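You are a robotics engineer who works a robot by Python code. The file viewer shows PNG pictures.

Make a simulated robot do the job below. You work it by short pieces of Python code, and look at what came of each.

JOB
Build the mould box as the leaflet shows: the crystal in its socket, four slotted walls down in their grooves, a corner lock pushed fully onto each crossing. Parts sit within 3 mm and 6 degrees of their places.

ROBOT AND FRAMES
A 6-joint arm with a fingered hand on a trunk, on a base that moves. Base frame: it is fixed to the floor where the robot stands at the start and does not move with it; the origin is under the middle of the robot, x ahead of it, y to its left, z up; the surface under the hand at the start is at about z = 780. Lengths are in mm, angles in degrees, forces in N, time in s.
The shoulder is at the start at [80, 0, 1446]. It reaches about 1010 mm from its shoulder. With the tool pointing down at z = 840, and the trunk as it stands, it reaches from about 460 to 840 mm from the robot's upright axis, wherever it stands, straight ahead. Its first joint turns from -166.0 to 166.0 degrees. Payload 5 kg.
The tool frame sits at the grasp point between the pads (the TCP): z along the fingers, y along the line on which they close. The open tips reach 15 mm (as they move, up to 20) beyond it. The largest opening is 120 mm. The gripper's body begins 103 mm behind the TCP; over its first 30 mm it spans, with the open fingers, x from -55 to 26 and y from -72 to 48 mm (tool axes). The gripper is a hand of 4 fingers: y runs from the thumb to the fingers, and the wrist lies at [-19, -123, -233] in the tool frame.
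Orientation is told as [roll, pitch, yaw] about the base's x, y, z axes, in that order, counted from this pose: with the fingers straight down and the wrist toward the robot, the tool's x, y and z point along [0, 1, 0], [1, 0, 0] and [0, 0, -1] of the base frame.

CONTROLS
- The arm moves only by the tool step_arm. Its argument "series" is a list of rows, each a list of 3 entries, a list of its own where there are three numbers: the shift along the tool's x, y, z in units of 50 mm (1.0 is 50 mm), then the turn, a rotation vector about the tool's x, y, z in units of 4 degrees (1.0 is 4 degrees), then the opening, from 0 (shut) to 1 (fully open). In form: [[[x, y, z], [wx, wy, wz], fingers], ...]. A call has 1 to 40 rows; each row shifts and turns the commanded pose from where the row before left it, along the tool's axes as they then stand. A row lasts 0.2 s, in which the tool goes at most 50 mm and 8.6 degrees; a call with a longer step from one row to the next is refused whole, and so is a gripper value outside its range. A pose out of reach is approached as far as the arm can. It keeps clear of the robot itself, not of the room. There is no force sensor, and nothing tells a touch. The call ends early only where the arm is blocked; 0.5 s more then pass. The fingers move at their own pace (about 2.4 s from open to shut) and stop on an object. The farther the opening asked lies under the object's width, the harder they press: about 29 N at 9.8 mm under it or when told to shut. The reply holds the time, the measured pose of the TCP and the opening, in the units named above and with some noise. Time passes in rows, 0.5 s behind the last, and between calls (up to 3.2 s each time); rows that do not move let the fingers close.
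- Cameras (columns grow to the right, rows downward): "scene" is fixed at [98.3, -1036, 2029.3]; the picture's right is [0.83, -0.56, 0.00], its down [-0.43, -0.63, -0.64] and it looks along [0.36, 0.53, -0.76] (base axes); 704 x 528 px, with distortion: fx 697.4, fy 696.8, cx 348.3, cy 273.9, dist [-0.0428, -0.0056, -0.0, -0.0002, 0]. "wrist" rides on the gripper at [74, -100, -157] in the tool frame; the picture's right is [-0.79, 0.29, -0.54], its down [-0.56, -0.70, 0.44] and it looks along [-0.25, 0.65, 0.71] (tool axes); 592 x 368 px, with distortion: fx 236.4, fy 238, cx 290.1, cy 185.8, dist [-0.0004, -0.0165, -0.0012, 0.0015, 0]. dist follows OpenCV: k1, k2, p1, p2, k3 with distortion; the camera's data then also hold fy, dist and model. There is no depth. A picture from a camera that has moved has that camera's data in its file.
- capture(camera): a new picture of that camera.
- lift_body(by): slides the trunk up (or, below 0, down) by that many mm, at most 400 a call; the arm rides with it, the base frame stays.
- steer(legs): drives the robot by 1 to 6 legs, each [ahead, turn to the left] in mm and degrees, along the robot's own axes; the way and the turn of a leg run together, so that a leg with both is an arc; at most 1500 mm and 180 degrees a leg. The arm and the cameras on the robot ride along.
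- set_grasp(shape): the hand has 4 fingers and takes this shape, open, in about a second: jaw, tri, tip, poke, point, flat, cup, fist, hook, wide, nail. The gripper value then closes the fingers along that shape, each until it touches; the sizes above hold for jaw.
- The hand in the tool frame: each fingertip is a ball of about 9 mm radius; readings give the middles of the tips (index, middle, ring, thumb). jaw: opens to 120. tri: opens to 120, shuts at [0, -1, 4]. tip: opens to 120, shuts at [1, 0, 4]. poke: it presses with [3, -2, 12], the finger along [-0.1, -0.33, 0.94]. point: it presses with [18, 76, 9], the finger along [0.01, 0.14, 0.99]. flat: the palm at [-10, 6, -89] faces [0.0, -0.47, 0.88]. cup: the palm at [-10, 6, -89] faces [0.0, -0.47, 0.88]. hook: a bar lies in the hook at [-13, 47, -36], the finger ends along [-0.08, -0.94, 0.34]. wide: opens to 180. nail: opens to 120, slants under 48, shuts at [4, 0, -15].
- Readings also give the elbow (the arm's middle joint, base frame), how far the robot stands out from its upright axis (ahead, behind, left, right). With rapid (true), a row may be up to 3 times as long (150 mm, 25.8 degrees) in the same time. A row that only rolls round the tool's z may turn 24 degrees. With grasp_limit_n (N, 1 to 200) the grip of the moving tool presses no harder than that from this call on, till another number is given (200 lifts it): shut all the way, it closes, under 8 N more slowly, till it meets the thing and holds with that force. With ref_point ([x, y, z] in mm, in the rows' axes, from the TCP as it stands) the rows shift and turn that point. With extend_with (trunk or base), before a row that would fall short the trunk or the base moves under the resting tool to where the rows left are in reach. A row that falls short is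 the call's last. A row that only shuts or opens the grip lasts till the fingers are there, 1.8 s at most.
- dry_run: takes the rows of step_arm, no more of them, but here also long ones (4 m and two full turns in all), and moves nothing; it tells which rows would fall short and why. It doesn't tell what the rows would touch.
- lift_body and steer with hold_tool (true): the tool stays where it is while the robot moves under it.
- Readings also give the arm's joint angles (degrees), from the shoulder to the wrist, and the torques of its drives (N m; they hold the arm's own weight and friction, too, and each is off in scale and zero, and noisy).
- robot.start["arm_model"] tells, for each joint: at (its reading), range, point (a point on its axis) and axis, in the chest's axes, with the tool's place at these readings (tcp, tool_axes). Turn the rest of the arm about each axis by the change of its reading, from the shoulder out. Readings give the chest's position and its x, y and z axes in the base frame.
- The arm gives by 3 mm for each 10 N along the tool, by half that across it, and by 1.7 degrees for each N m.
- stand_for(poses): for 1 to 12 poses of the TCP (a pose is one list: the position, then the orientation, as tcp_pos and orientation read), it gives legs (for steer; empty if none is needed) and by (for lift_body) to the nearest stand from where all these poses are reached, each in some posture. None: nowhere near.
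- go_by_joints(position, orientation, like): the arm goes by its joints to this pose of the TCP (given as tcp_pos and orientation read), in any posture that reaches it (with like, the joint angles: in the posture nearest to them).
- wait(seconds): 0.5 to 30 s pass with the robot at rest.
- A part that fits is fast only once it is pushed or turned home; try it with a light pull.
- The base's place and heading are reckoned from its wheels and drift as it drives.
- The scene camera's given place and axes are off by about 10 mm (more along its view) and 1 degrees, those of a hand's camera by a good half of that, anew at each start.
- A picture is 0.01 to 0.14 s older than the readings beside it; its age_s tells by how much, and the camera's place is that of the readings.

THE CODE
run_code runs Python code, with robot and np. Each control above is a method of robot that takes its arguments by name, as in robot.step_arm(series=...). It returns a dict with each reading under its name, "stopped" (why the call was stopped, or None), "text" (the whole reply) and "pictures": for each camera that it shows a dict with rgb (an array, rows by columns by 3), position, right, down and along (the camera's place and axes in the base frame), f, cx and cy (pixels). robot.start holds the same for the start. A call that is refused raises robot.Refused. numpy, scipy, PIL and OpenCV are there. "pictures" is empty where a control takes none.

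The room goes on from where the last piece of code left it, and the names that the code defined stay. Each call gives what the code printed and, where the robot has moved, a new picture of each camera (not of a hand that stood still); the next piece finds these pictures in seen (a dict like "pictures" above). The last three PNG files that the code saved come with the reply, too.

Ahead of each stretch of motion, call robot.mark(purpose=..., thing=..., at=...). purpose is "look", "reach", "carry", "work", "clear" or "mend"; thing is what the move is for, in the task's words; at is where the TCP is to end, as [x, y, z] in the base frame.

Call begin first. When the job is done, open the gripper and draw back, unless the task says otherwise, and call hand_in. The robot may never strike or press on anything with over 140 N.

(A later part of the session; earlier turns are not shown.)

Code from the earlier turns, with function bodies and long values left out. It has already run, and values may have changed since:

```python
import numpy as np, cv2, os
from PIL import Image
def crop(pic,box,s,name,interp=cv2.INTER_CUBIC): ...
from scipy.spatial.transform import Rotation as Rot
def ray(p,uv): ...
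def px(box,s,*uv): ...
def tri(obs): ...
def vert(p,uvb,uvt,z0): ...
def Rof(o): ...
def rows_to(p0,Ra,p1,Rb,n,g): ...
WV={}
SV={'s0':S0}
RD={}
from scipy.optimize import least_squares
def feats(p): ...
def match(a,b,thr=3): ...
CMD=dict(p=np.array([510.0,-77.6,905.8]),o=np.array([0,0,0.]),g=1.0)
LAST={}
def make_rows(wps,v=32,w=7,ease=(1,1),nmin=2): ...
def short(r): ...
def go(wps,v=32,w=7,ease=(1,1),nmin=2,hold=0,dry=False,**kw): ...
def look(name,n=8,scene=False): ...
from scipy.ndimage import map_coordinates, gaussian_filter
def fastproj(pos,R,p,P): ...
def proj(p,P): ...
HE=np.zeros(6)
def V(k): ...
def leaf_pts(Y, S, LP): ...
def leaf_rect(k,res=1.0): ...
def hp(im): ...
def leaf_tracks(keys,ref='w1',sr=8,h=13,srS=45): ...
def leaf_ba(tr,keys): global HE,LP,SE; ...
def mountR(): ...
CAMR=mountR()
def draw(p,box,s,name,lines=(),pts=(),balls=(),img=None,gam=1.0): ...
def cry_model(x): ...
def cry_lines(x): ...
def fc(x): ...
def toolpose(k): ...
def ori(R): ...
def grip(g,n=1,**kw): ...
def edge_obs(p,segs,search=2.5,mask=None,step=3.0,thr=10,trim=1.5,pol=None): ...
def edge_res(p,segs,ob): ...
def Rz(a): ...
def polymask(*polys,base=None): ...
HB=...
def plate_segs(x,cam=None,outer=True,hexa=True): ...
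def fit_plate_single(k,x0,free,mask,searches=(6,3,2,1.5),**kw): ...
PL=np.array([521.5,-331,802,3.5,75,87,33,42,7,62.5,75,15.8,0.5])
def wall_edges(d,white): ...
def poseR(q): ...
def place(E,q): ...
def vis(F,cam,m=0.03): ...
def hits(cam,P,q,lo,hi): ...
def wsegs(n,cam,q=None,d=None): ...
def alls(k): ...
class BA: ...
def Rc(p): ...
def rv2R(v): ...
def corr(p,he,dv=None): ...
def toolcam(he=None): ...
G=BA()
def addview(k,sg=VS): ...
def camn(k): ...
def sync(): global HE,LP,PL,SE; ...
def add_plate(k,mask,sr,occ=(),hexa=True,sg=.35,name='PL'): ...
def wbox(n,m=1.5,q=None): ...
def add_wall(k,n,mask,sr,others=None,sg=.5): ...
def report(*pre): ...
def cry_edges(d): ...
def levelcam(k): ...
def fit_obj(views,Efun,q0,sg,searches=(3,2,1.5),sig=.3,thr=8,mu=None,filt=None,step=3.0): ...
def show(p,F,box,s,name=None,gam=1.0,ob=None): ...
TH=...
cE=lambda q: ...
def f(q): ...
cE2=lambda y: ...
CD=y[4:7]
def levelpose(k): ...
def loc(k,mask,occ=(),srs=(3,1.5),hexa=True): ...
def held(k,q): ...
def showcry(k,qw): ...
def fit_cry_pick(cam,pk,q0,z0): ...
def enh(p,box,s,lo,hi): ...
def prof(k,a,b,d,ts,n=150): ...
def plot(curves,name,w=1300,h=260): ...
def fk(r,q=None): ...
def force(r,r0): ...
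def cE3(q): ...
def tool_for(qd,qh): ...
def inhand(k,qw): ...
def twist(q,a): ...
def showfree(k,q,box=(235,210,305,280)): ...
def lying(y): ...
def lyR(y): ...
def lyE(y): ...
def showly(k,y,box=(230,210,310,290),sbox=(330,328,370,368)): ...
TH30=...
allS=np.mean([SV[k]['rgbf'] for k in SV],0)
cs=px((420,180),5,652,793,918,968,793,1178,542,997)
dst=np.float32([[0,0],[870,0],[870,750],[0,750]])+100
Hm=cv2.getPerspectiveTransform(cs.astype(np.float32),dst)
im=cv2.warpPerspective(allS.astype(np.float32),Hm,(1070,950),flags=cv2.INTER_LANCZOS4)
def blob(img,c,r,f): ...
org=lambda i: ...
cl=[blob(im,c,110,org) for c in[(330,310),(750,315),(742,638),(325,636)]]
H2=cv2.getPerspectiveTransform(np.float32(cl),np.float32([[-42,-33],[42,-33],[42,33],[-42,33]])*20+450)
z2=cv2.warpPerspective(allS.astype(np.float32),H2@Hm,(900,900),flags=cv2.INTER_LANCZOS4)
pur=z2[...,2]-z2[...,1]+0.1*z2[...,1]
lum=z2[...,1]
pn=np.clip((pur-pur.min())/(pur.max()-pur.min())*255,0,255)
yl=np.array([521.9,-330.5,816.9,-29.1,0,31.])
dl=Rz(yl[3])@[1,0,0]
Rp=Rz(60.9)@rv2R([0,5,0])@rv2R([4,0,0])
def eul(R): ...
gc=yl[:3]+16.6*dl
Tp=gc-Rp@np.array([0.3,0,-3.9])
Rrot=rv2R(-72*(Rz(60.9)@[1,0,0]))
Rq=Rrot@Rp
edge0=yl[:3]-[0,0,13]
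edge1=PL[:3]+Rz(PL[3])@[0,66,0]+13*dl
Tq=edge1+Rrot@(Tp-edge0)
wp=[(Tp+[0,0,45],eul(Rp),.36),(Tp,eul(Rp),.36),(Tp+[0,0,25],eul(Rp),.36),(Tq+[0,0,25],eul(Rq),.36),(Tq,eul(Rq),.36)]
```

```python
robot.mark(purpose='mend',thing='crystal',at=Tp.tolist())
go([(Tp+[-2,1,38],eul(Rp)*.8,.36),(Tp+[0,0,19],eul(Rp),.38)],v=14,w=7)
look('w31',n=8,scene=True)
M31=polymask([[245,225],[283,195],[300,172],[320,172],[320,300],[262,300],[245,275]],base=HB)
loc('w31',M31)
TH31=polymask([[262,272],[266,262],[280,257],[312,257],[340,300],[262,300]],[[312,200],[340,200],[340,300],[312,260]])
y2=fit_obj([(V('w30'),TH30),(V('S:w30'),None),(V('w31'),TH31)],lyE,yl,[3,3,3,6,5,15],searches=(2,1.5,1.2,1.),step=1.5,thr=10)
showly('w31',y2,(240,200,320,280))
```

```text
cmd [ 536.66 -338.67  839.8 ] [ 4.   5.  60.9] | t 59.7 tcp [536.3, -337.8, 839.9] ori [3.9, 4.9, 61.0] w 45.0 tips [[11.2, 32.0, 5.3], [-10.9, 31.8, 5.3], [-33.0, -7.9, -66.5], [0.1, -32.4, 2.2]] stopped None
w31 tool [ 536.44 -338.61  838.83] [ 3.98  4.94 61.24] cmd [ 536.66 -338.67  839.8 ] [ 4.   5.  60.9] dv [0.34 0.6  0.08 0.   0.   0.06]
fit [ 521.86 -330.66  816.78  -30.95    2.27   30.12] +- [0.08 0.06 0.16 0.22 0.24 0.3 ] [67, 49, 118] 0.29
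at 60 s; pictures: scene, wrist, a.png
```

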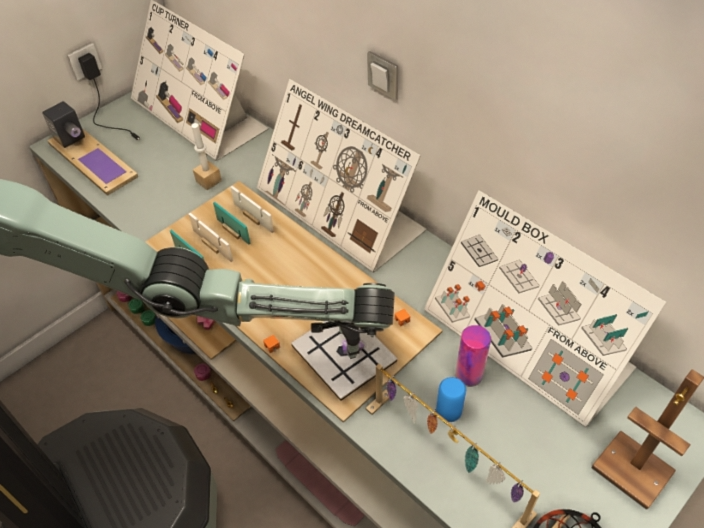

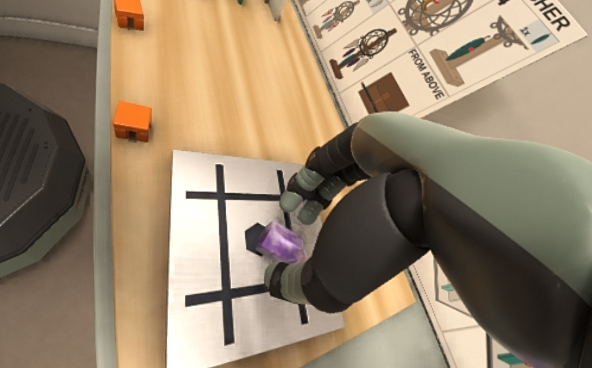

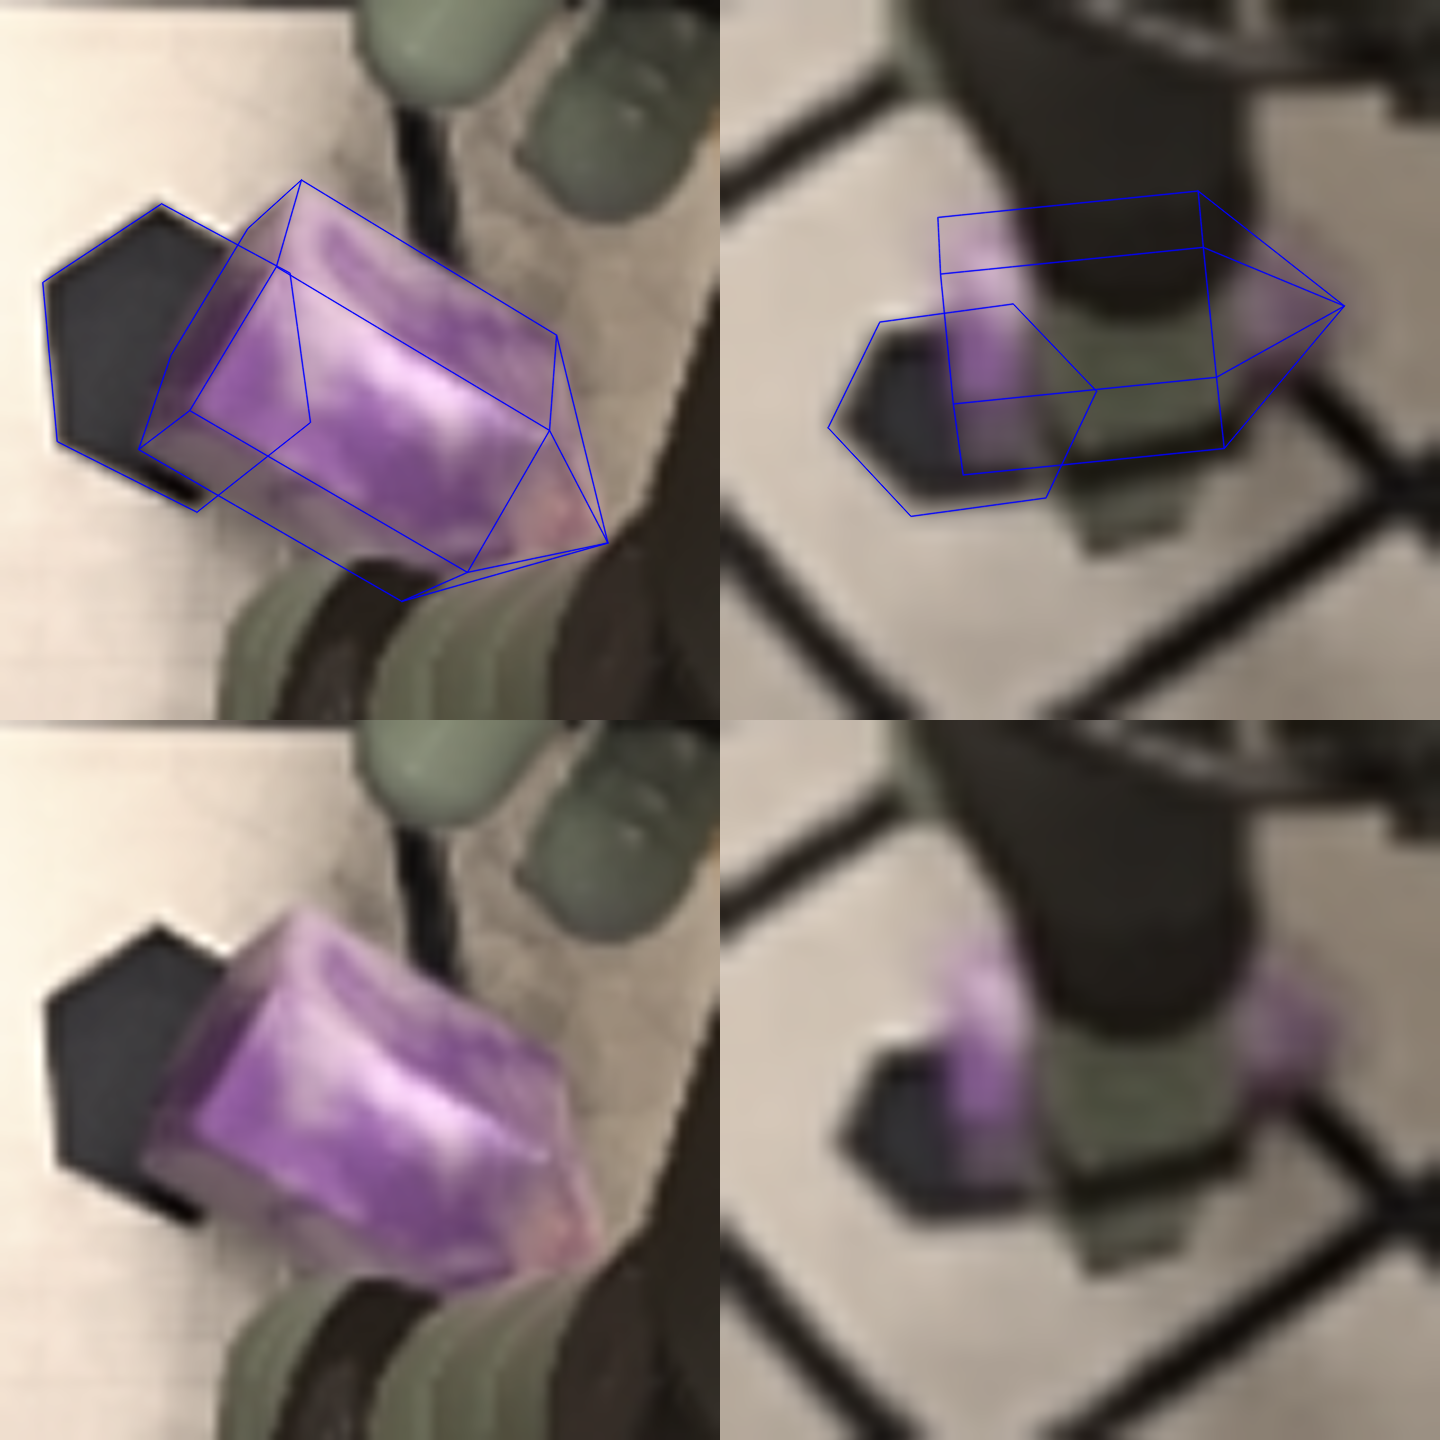

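```python
Rp=Rz(59.7)@rv2R([0,4.5,0])@rv2R([4,0,0]);dl=Rz(-30.3)@[1,0,0]
gc=np.array([521.86,-330.66,816.9])+16.4*dl
Tp=gc-Rp@np.array([0.3,0,-3.8]);print(Tp)
go([(Tp,eul(Rp),.38)],v=8)
look('w32',n=4);loc('w32',M31)
p,R=toolpose('w32')
for t in np.array(LAST['r']['fingertips'])[[0,1,3]]:
    P=p+R@t;print(round((P-gc)@dl+16.4,1),round(P[2]-PL[2],1),round((P-gc)@(Rz(59.7)@[1,0,0]),1))
```

```text
[ 536.25 -339.07  820.7 ]
cmd [ 536.25 -339.07  820.7 ] [ 4.   4.5 59.7] | t 60.9 tcp [534.9, -339.3, 820.6] ori [4.0, 4.3, 59.9] w 45.0 tips [[11.2, 32.0, 5.3], [-11.3, 31.7, 4.0], [-33.0, -7.9, -66.5], [0.1, -32.4, 2.2]] stopped None
w32 tool [ 535.53 -339.05  820.98] [ 4.05  4.42 60.03] cmd [ 536.25 -339.07  820.7 ] [ 4.   4.5 59.7] dv [-0.96  0.1  -0.35  0.01  0.13  0.08]
4.3 10.8 31.1
26.9 10.5 30.9
16.0 18.0 -32.8
at 61 s; pictures: scene, wrist
```

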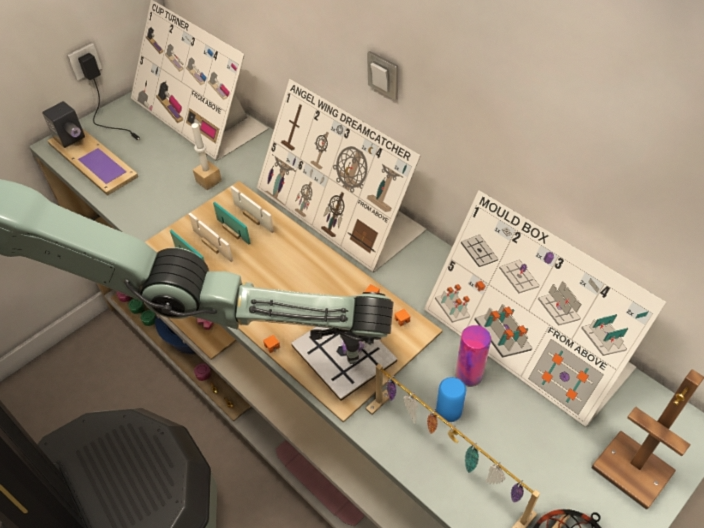

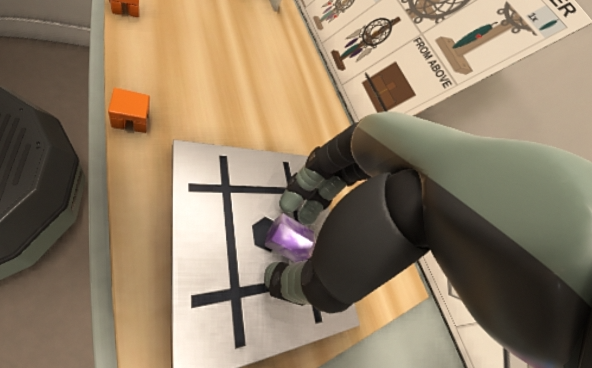

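```python
grip(0.0,grasp_limit_n=8)
look('w33',n=2)
robot.mark(purpose='mend',thing='crystal',at=Tq.tolist())
go([(Tp+[0,0,14],eul(Rp),0)],v=8,ease=(1,0))
look('w34',n=3);loc('w34',M31)
y3=fit_obj([(V('w34'),TH)],lyE,np.r_[y2[:2],y2[2]+14,-30,1,30],[3,3,1,6,5,15],searches=(3,2,1.5,1.2,1.),step=1.5,thr=10)
F=lyE(y3);v=V('w34')
Image.fromarray(np.hstack([draw(V('w33'),(250,195,330,275),8,None),draw(v,(250,195,330,275),8,None,list(F[vis(F,v['position'])][:,:2]))])).save('a.png')
```

```text
t 62.6 tcp [534.8, -339.2, 820.6] ori [3.9, 4.2, 60.0] w 23.2 tips [[11.0, 17.7, 5.3], [-11.2, 20.9, 4.1], [-32.8, -8.1, -71.4], [0.1, -23.8, 3.1]] stopped None
cmd [ 536.25 -339.07  834.7 ] [ 4.   4.5 59.7] | t 63.7 tcp [534.9, -339.7, 834.8] ori [3.9, 4.2, 60.0] w 22.2 tips [[11.9, 17.2, 4.3], [-11.9, 18.8, 4.0], [-33.6, -4.8, -78.3], [-0.1, -24.1, 3.4]] stopped None
w34 tool [ 535.56 -339.34  834.75] [ 3.98  4.35 60.07] cmd [ 536.25 -339.07  834.7 ] [ 4.   4.5 59.7] dv [ 0.01 -0.04 -0.17 -0.01  0.04  0.01]
fit [ 522.18 -332.07  831.56  -28.77   -0.85   28.2 ] +- [0.28 0.18 0.53 0.36 0.26 0.5 ] [64] 0.23
at 64 s; pictures: scene, wrist, a.png
```

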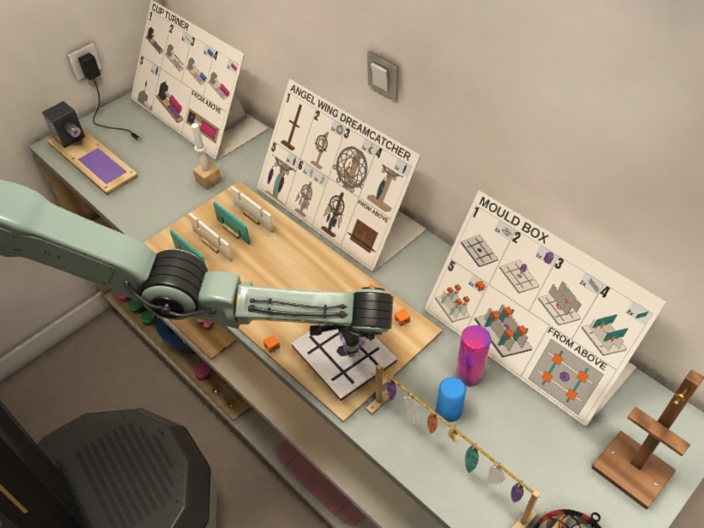

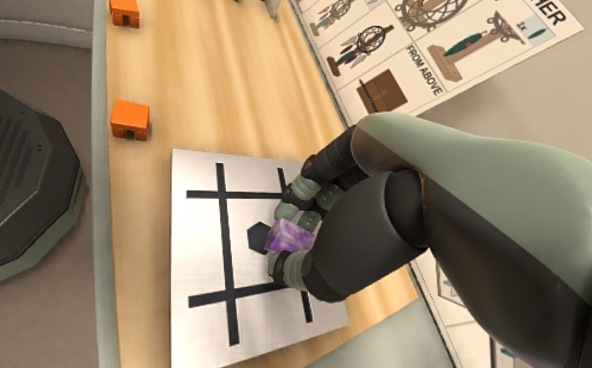

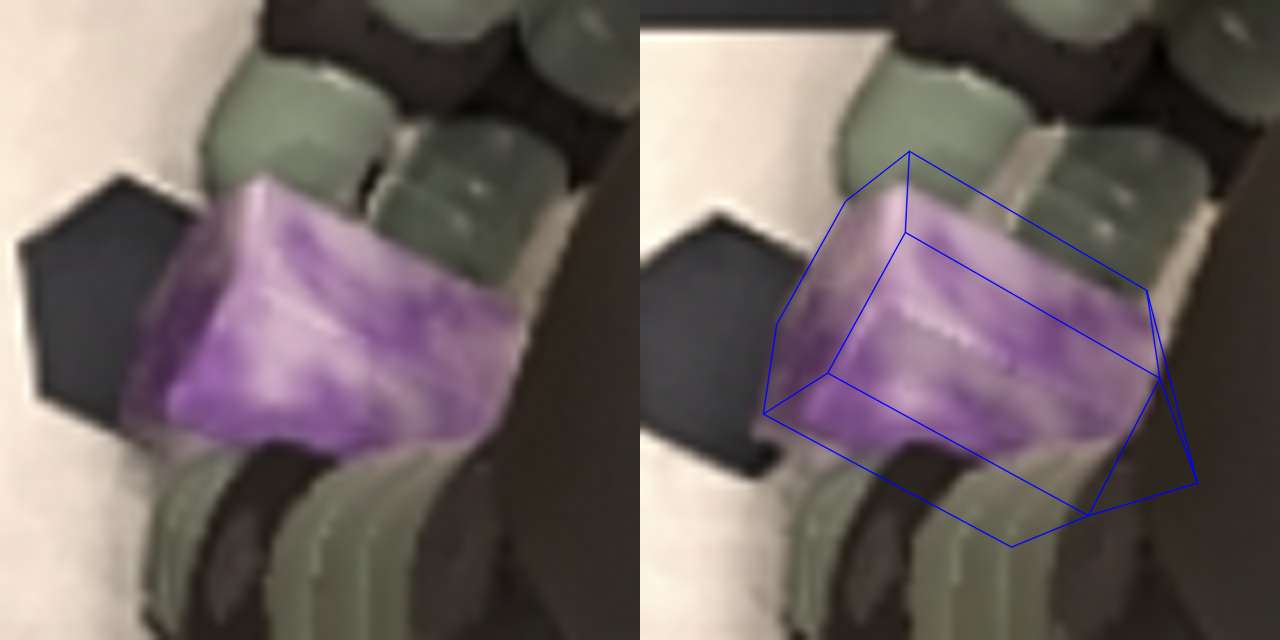

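```python
b3=(250,195)
pk=[('b',px(b3,8,258,178,238,285,165,410,115,432)),('s',px(b3,8,520,305))]
def f(y):
    m=cry_model([0,0,0,0,*CD]);res=[]
    for t,uv in pk:
        P=m[t]@lyR(y).T+y[:3];d=uv[:,None]-proj(V('w34'),P)[None];i=np.linalg.norm(d,axis=2).argmin(1);res.append(d[np.arange(len(uv)),i].ravel()/.7)
    return np.r_[np.concatenate(res),(y[2]-830.8)/1,(y[4]-1)/3]
for sp in(15,30,45):
    s=least_squares(f,[520,-333,830.8,-30,1,sp]);print(s.x,s.cost)
y3=fit_obj([(V('w34'),TH)],lyE,s.x,[2,2,1,4,3,8],searches=(1.5,1.2,1.),step=1.5,thr=10)
F=lyE(y3);draw(V('w34'),(250,195,330,275),10,'a.png',list(F[vis(F,V('w34')['position'])][:,:2]));
```

```text
[ 521.43 -334.25  830.88  -27.64    2.57   40.08] 2.522960946206145
[ 521.43 -334.25  830.88  -27.64    2.57   40.08] 2.522960946214488
[ 521.43 -334.25  830.88  -27.64    2.57   40.08] 2.5229609462498455
fit [ 520.15 -335.07  831.24  -26.64    1.6    38.35] +- [0.37 0.26 0.68 0.28 0.26 0.48] [85] 0.19
at 64 s; pictures: a.png
```

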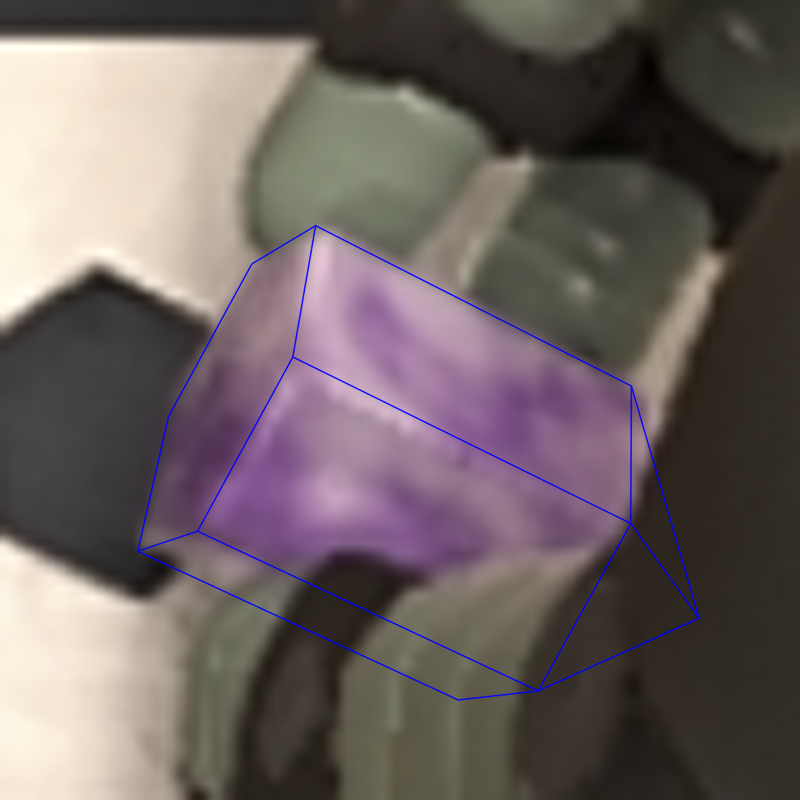

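```python
yh=np.array([520.6,-334.8,831,-27,2,39.]);p34,RL34=levelpose('w34')
Rrot=rv2R(-69*(Rz(63)@[1,0,0]));Rq=Rrot@RL34
B1=PL[:3]+Rz(PL[3])@[1,67,0]+[0,0,4.6]
Tq=B1+Rrot@(p34-yh[:3]);print(Tq,eul(Rq))
for nm,t in[('index',(17.2,11.9,-4.3)),('thumb',(-24,0,-3.4)),('cam',(-100,74,157))]: print(nm,Tq+Rq@t)
qh=np.r_[RL34.T@(yh[:3]-p34),eul(RL34.T@lyR(yh))]
o0=CMD['o'].copy();o1=eul(Rq)
go([(CMD['p']+[-3,12,14],o0+(o1-o0)*.15,0),((Tq+CMD['p'])/2+[0,10,22],o0+(o1-o0)*.6,0),(Tq+[0,0,8],o1,0)],v=20,w=7.5)
look('w35',n=4,scene=True)
print(toolpose('w35')[0],ori(toolpose('w35')[1]))
qw=held('w35',qh);v=V('w35');F=cE(qw)
draw(v,(150,150,400,368),5,'a.png',list(F[vis(F,v['position'])][:,:2])+list(plate_segs(PL)));
crop(SV['w35'],(200,250,420,420),5,'b.png')
```

```text
[ 523.39 -262.5   823.62] [-64.86  -1.17  57.89]
index [ 531.68 -247.09  811.38]
thumb [ 513.25 -284.43  821.69]
cam [ 323.23 -254.9   821.29]
cmd [ 523.39 -262.5   831.62] [-64.86  -1.17  57.89] | t 66.5 tcp [522.4, -263.4, 835.1] ori [-64.7, -1.2, 57.9] w 22.5 tips [[11.9, 17.2, 4.3], [-11.9, 18.8, 4.0], [-33.6, -4.8, -78.3], [-0.4, -23.4, 2.9]] stopped None
[ 522.38 -262.46  834.  ] [-64.68  -1.08  57.76]
at 67 s; pictures: scene, wrist, a.png, b.png
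```

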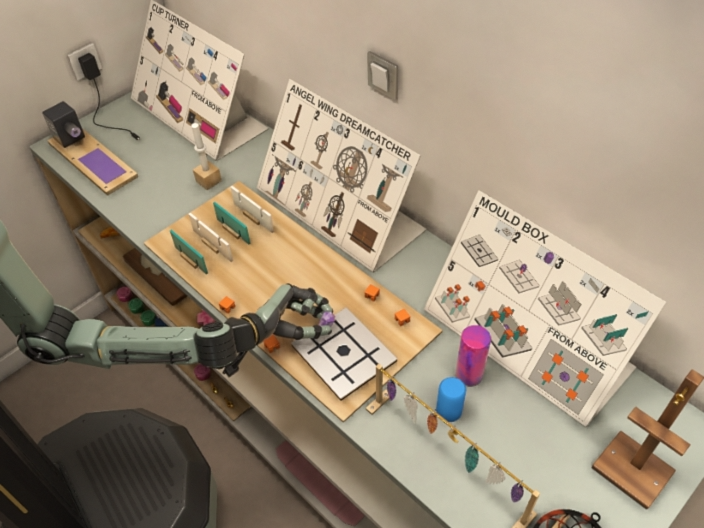

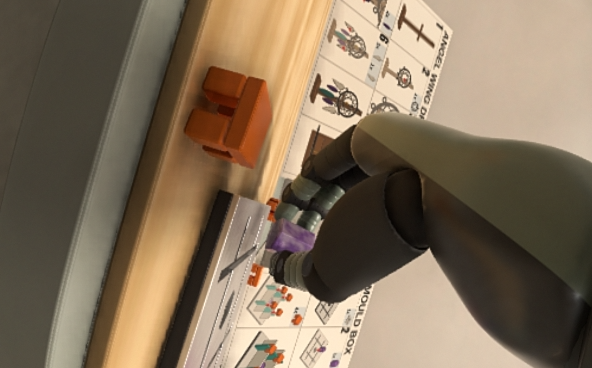

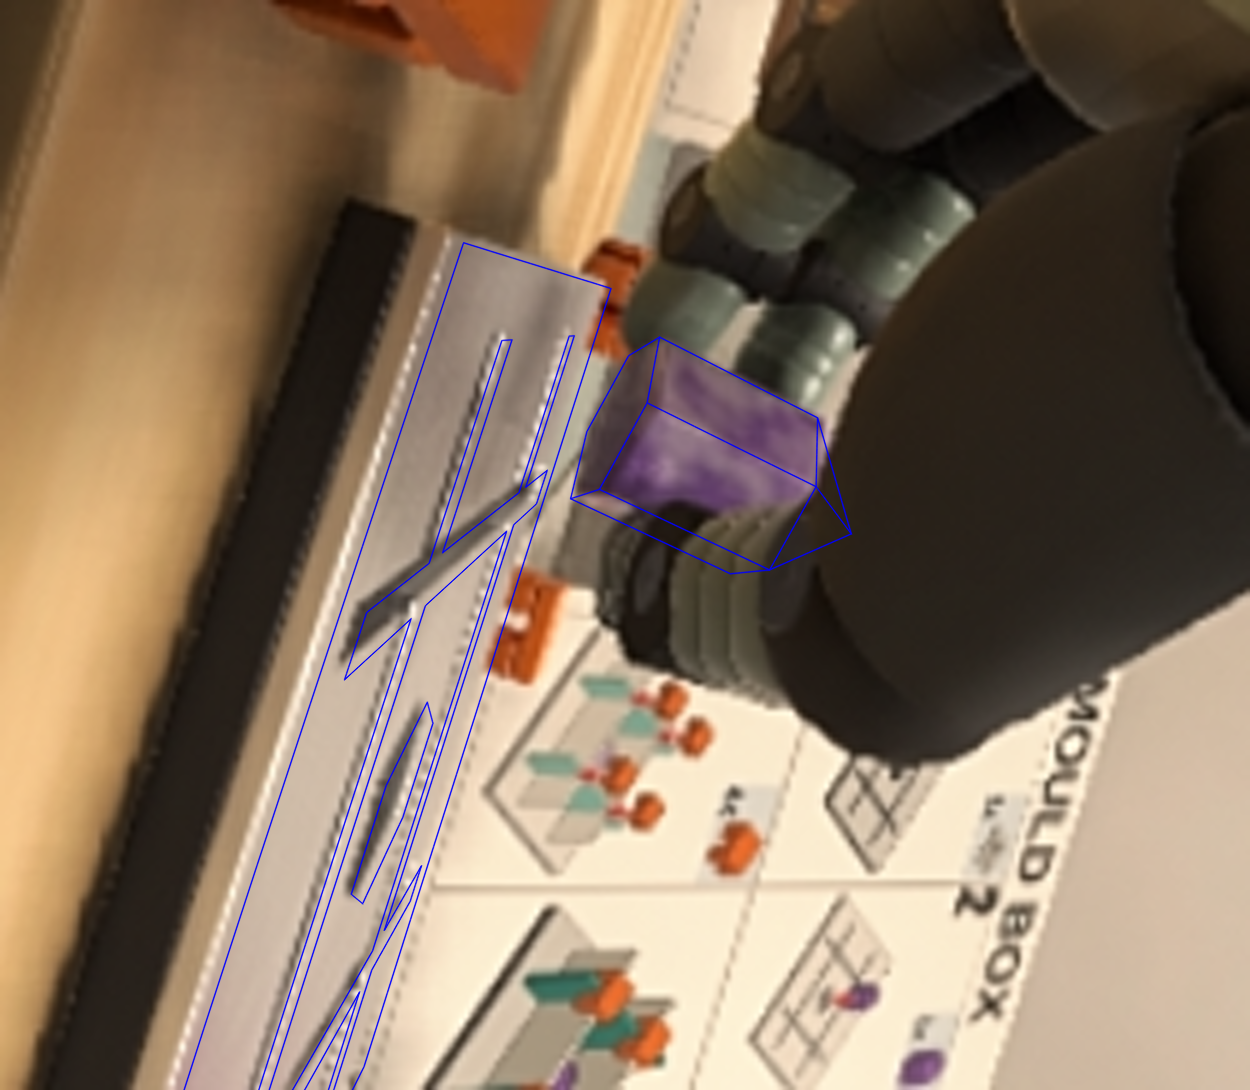

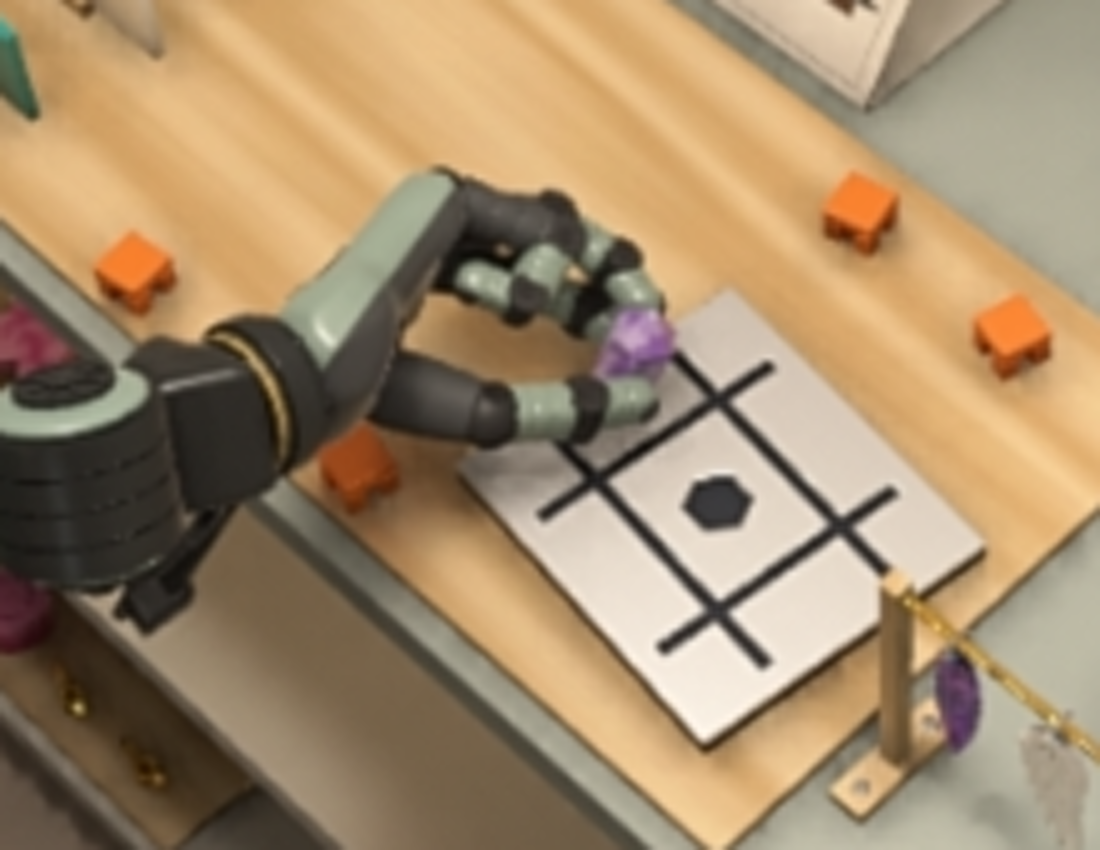

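```python
def side_segs(x,d1,d2):
    a,b=x[4],x[5];S=[]
    for d in(0,d1,d2): S.append([(-a,-b+20,-d),(-a,b-2,-d)])
    S+=[[(-a,b,-d1-.5),(-a,b,-d2+.5)],[(a,-b+20,0),(a,b-10,0)]]
    return np.array(S)@Rz(x[3]).T+x[:3]
addview('w35');G.par('PD',[4,12],[.3,1])
G.x['dvw35'][:]=[0,0,1.5,0,0,0];sync()
for sr in(3,2,1.5):
    G.drop('side');v=V('w35');ob=edge_obs(v,side_segs(PL,*G.x['PD']),sr,HB,step=5)
    G.add('side',['HE','dvw35','PL','PD'],lambda he,dv,pl,pd,ob=ob:edge_res(corr(WV['w35'],he,dv),side_segs(pl,*pd),ob),.5,1)
    G.solve(3);sync()
report('HE','PL','PD','dvw35','WPw1','WD');print(CAMR@HE[:3],toolpose('w35')[0])
draw(V('w35'),(150,150,320,368),6,'a.png',list(side_segs(PL,*G.x['PD']))+list(plate_segs(PL)));
Image.fromarray(enh(WV['w35'],(170,55,290,180),10,0,170)).save('b.png')
Image.fromarray(np.hstack([enh(WV['w35'],(240,255,270,295),20,0,255),enh(WV['w35'],(260,190,290,230),20,0,255)])).save('c.png')
```

```text
HE [-0.49  0.89  2.34  0.21  0.38  0.48] +- [0.34 0.3  0.56 0.04 0.04 0.05]
PL [ 522.85 -331.27  802.03    2.93   74.97   86.76   33.07   42.11    7.34   63.5    75.93   15.91    0.62] +- [0.3  0.26 0.46 0.06 0.09 0.11 0.04 0.05 0.02 0.08 0.1  0.07 0.04]
WPw1 [573.77 138.15 788.     0.02  -0.04   9.92] +- [0.45 0.41 0.55 0.05 0.12 0.07]
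WDw [149.72  59.85   6.05  41.98   6.76  28.  ] +- [0.24 0.23 0.04 0.11 0.18 0.  ]
WDg [124.4   59.68   5.82  33.01   6.89  28.  ] +- [0.32 0.23 0.05 0.15 0.27 0.  ]
dvw35 [ 0.3  -0.39  0.68  0.06  0.05 -0.03] +- [0.53 0.35 0.44 0.05 0.05 0.08]
PD [ 3.02 11.21] +- [0.06 0.09]
[-0.7   0.77  2.33] [ 522.67 -262.95  834.49]
at 67 s; pictures: a.png, b.png, c.png
```

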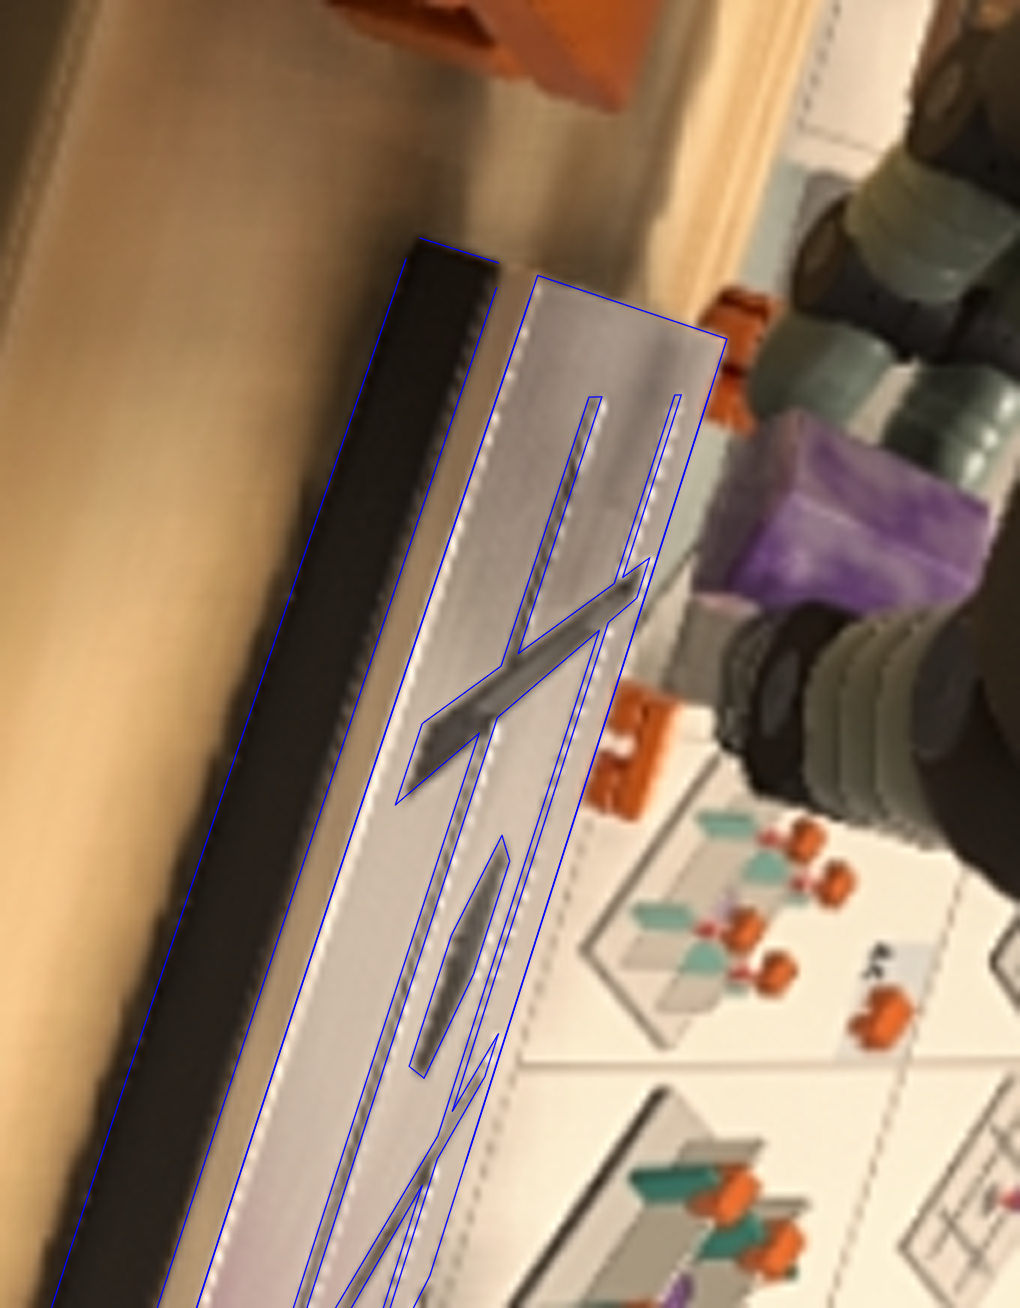

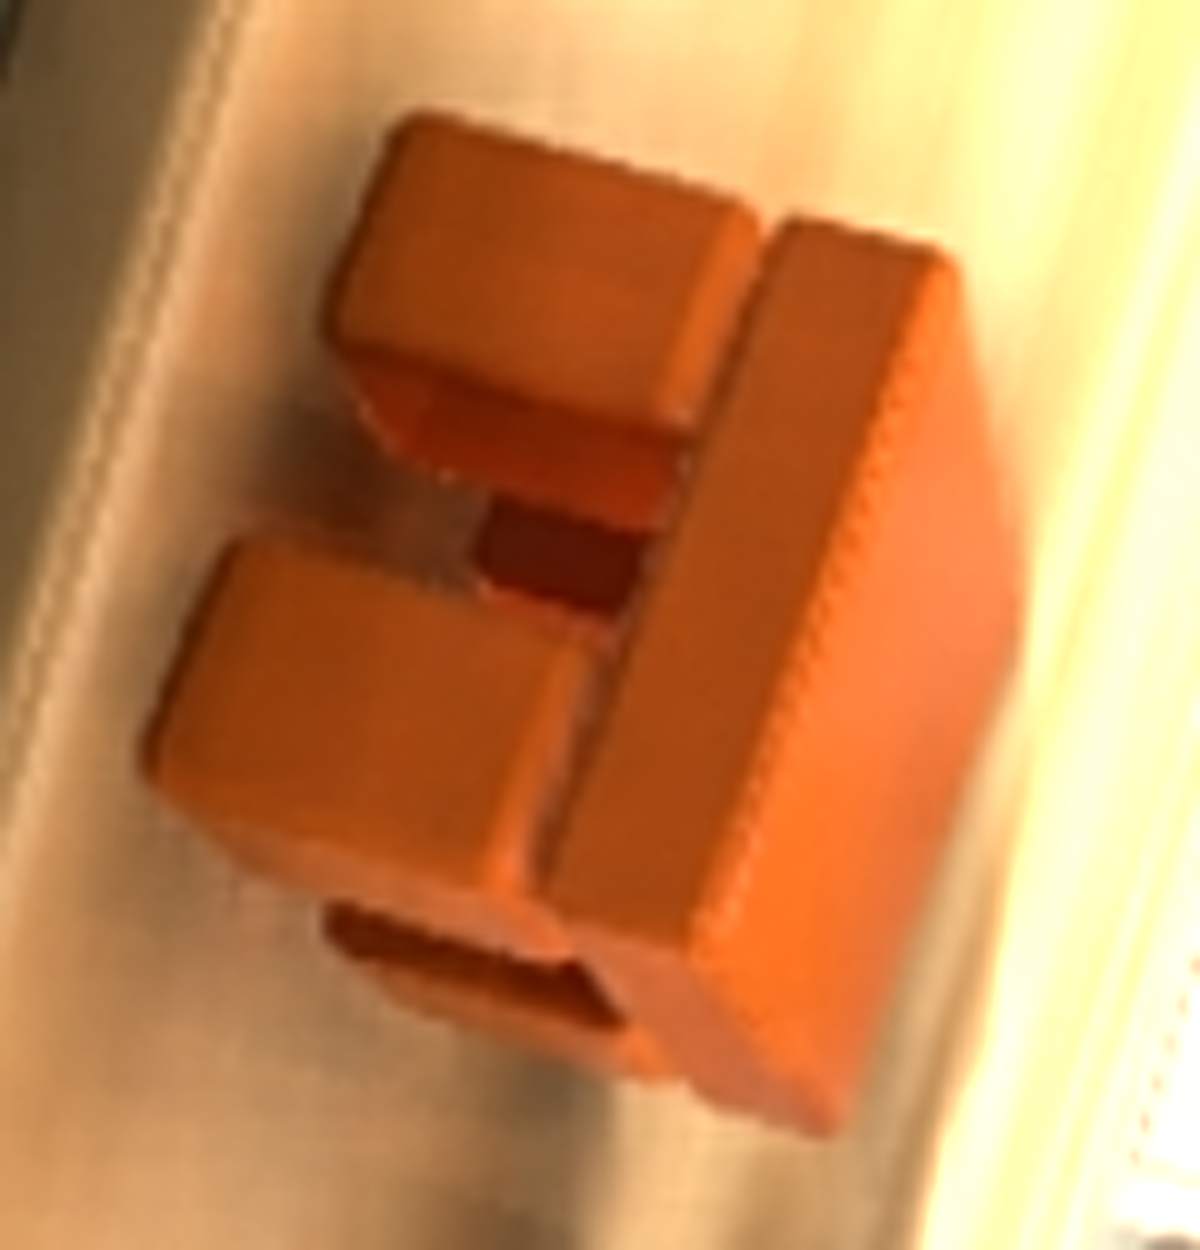

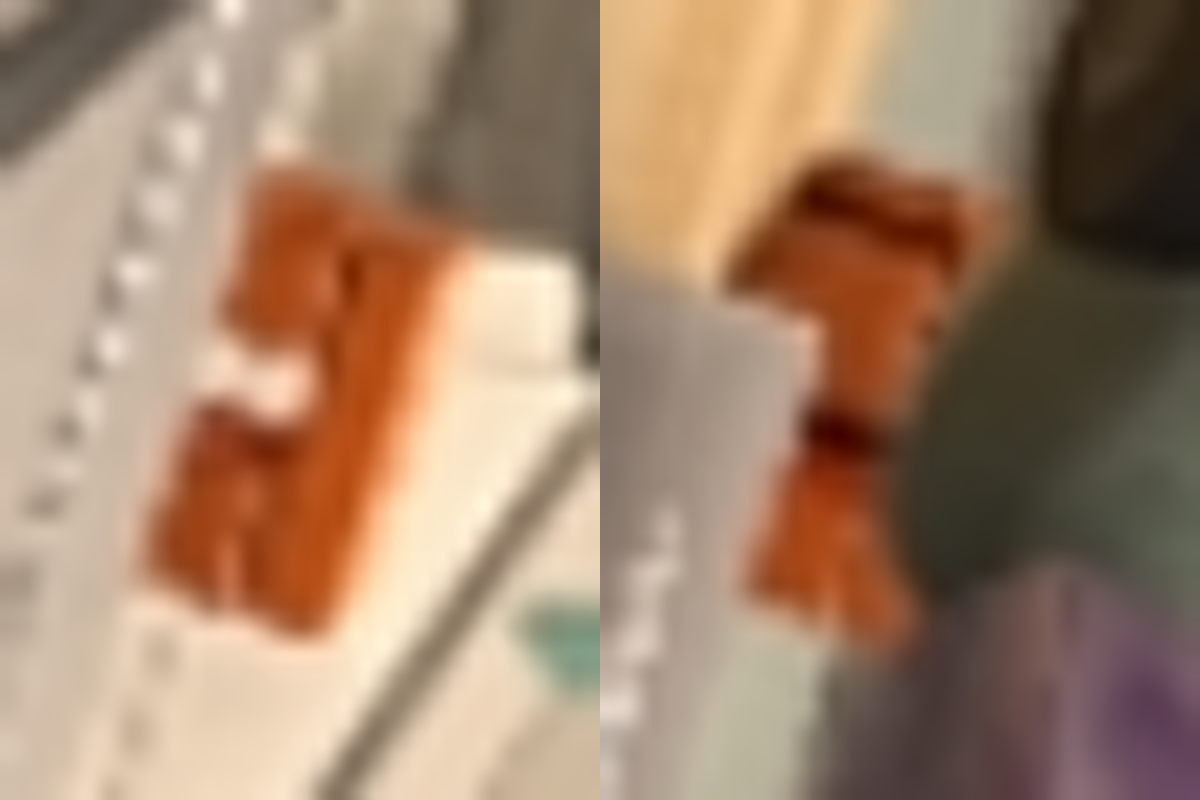

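```python
yh2=np.r_[yh[:3]+[.5,-.3,-1.7],yh[3:]];p34,RL34=levelpose('w34');qh=np.r_[RL34.T@(yh2[:3]-p34),eul(RL34.T@lyR(yh2))]
qw=held('w35',qh)
q=fit_obj([(V('w35'),TH)],cE,qw,[.7,1,1,3,3,5],searches=(1.5,1.2,1.),step=1.5);print(qw)
def collverts(q):
    a=np.radians(60*np.arange(6));return np.c_[15*np.cos(a),15*np.sin(a),0*a]@poseR(q).T+q[:3]
low=collverts(q)[:,2].min()-PL[2];p,R=toolpose('w35');ti=p+R@np.array(LAST['r']['fingertips'][0])
print('lowest',low,'index ball',ti[2]-PL[2],'axis',poseR(q)[:,2],(q[:3]-PL[:3])@Rz(PL[3]))
dz=min(low,ti[2]-PL[2]-7.3)
go([(CMD['p']+[0,0,-dz],CMD['o'],0)],v=4)
print(force(LAST['r'],RD['w35']))
look('w36',n=2);print(toolpose('w36')[0]);draw(V('w36'),(220,180,340,300),8,'a.png');
```

```text
fit [ 521.12 -265.    818.55   11.8    15.33   13.41] +- [0.52 0.07 0.07 0.23 0.41 0.36] [82] 0.17
[ 521.19 -265.16  818.7    12.38   14.88   13.48]
lowest 11.975684505002846 index ball 20.205512123494827 axis [ 0.3  -0.14  0.94] [ 1.66 66.27 16.52]
cmd [ 523.39 -262.5   819.65] [-64.86  -1.17  57.89] | t 68.0 tcp [522.1, -262.9, 823.3] ori [-64.9, -1.4, 57.9] w 22.9 tips [[10.2, 17.1, 4.8], [-11.9, 18.8, 4.0], [-33.6, -4.8, -78.3], [-0.4, -23.4, 2.9]] stopped None
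[1.1  1.21 5.8 ]
[ 522.48 -262.95  824.15]
at 68 s; pictures: scene, wrist, a.png
```

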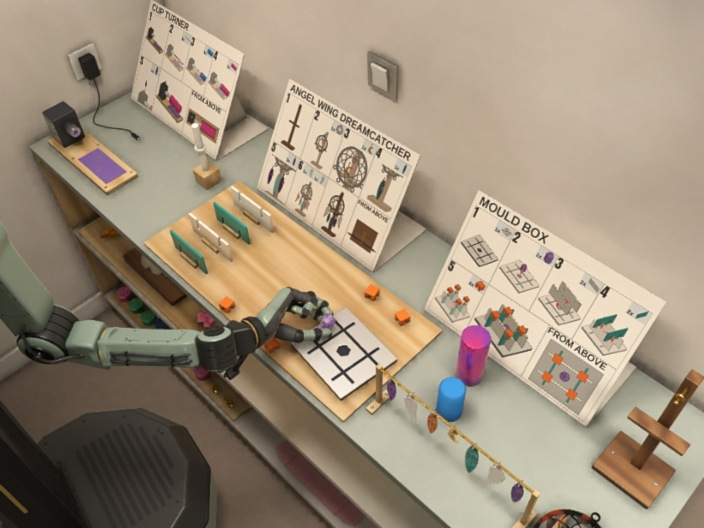

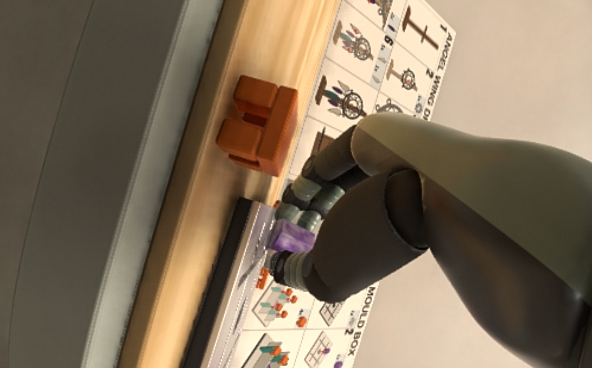

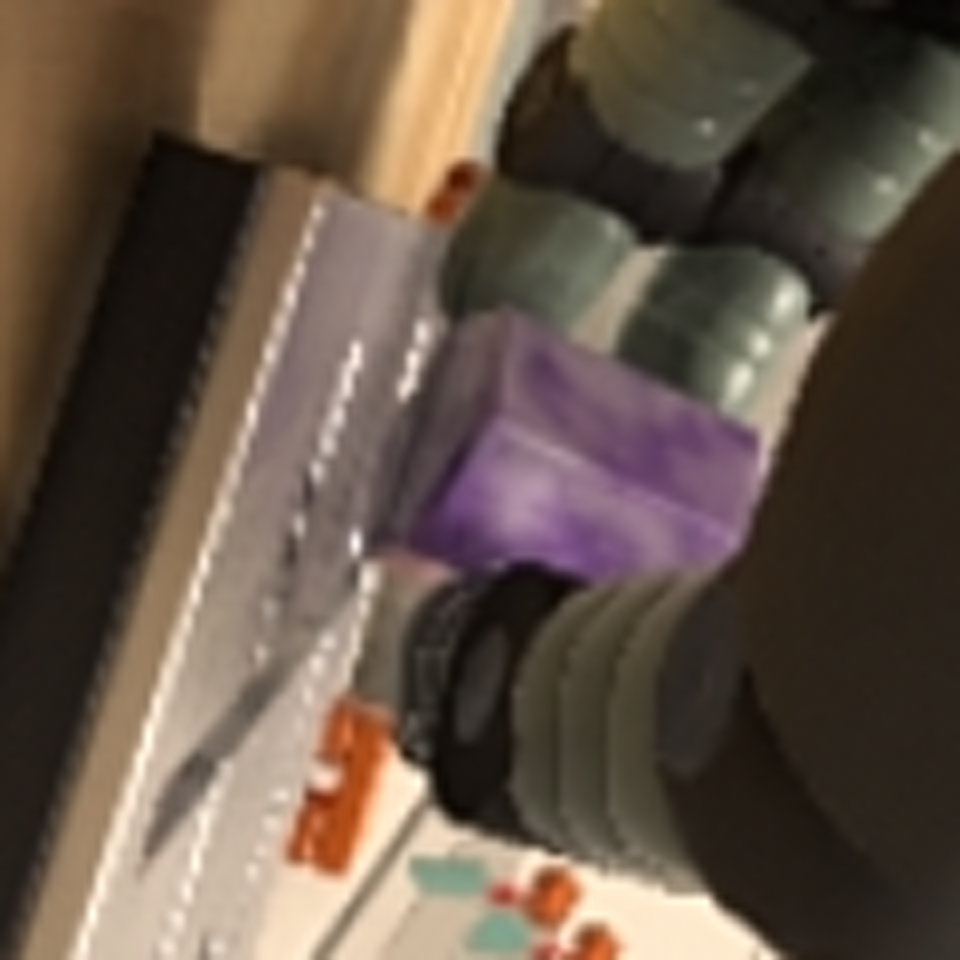

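```python
go([(CMD['p']+[0,0,1.0],CMD['o'],0.2)],nmin=1,ease=(0,0))
grip(0.42)
look('w37',n=6,scene=True)
draw(V('w37'),(220,180,340,300),8,'a.png');crop(SV['w37'],(300,290,360,350),14,'b.png')
```

```text
cmd [ 523.39 -262.5   820.65] [-64.86  -1.17  57.89] | t 68.7 tcp [522.9, -263.1, 822.5] ori [-64.9, -1.3, 57.9] w 26.4 tips [[11.1, 17.4, 5.4], [-11.8, 20.4, 3.0], [-33.6, -4.8, -78.3], [-0.7, -24.9, 2.8]] stopped None
t 70.4 tcp [522.5, -262.6, 821.0] ori [-64.8, -1.2, 57.8] w 51.5 tips [[10.7, 34.4, 4.7], [-10.3, 34.4, 3.7], [-32.6, -8.2, -65.9], [0.3, -34.7, 2.9]] stopped None
at 70 s; pictures: scene, wrist, a.png, b.png
```

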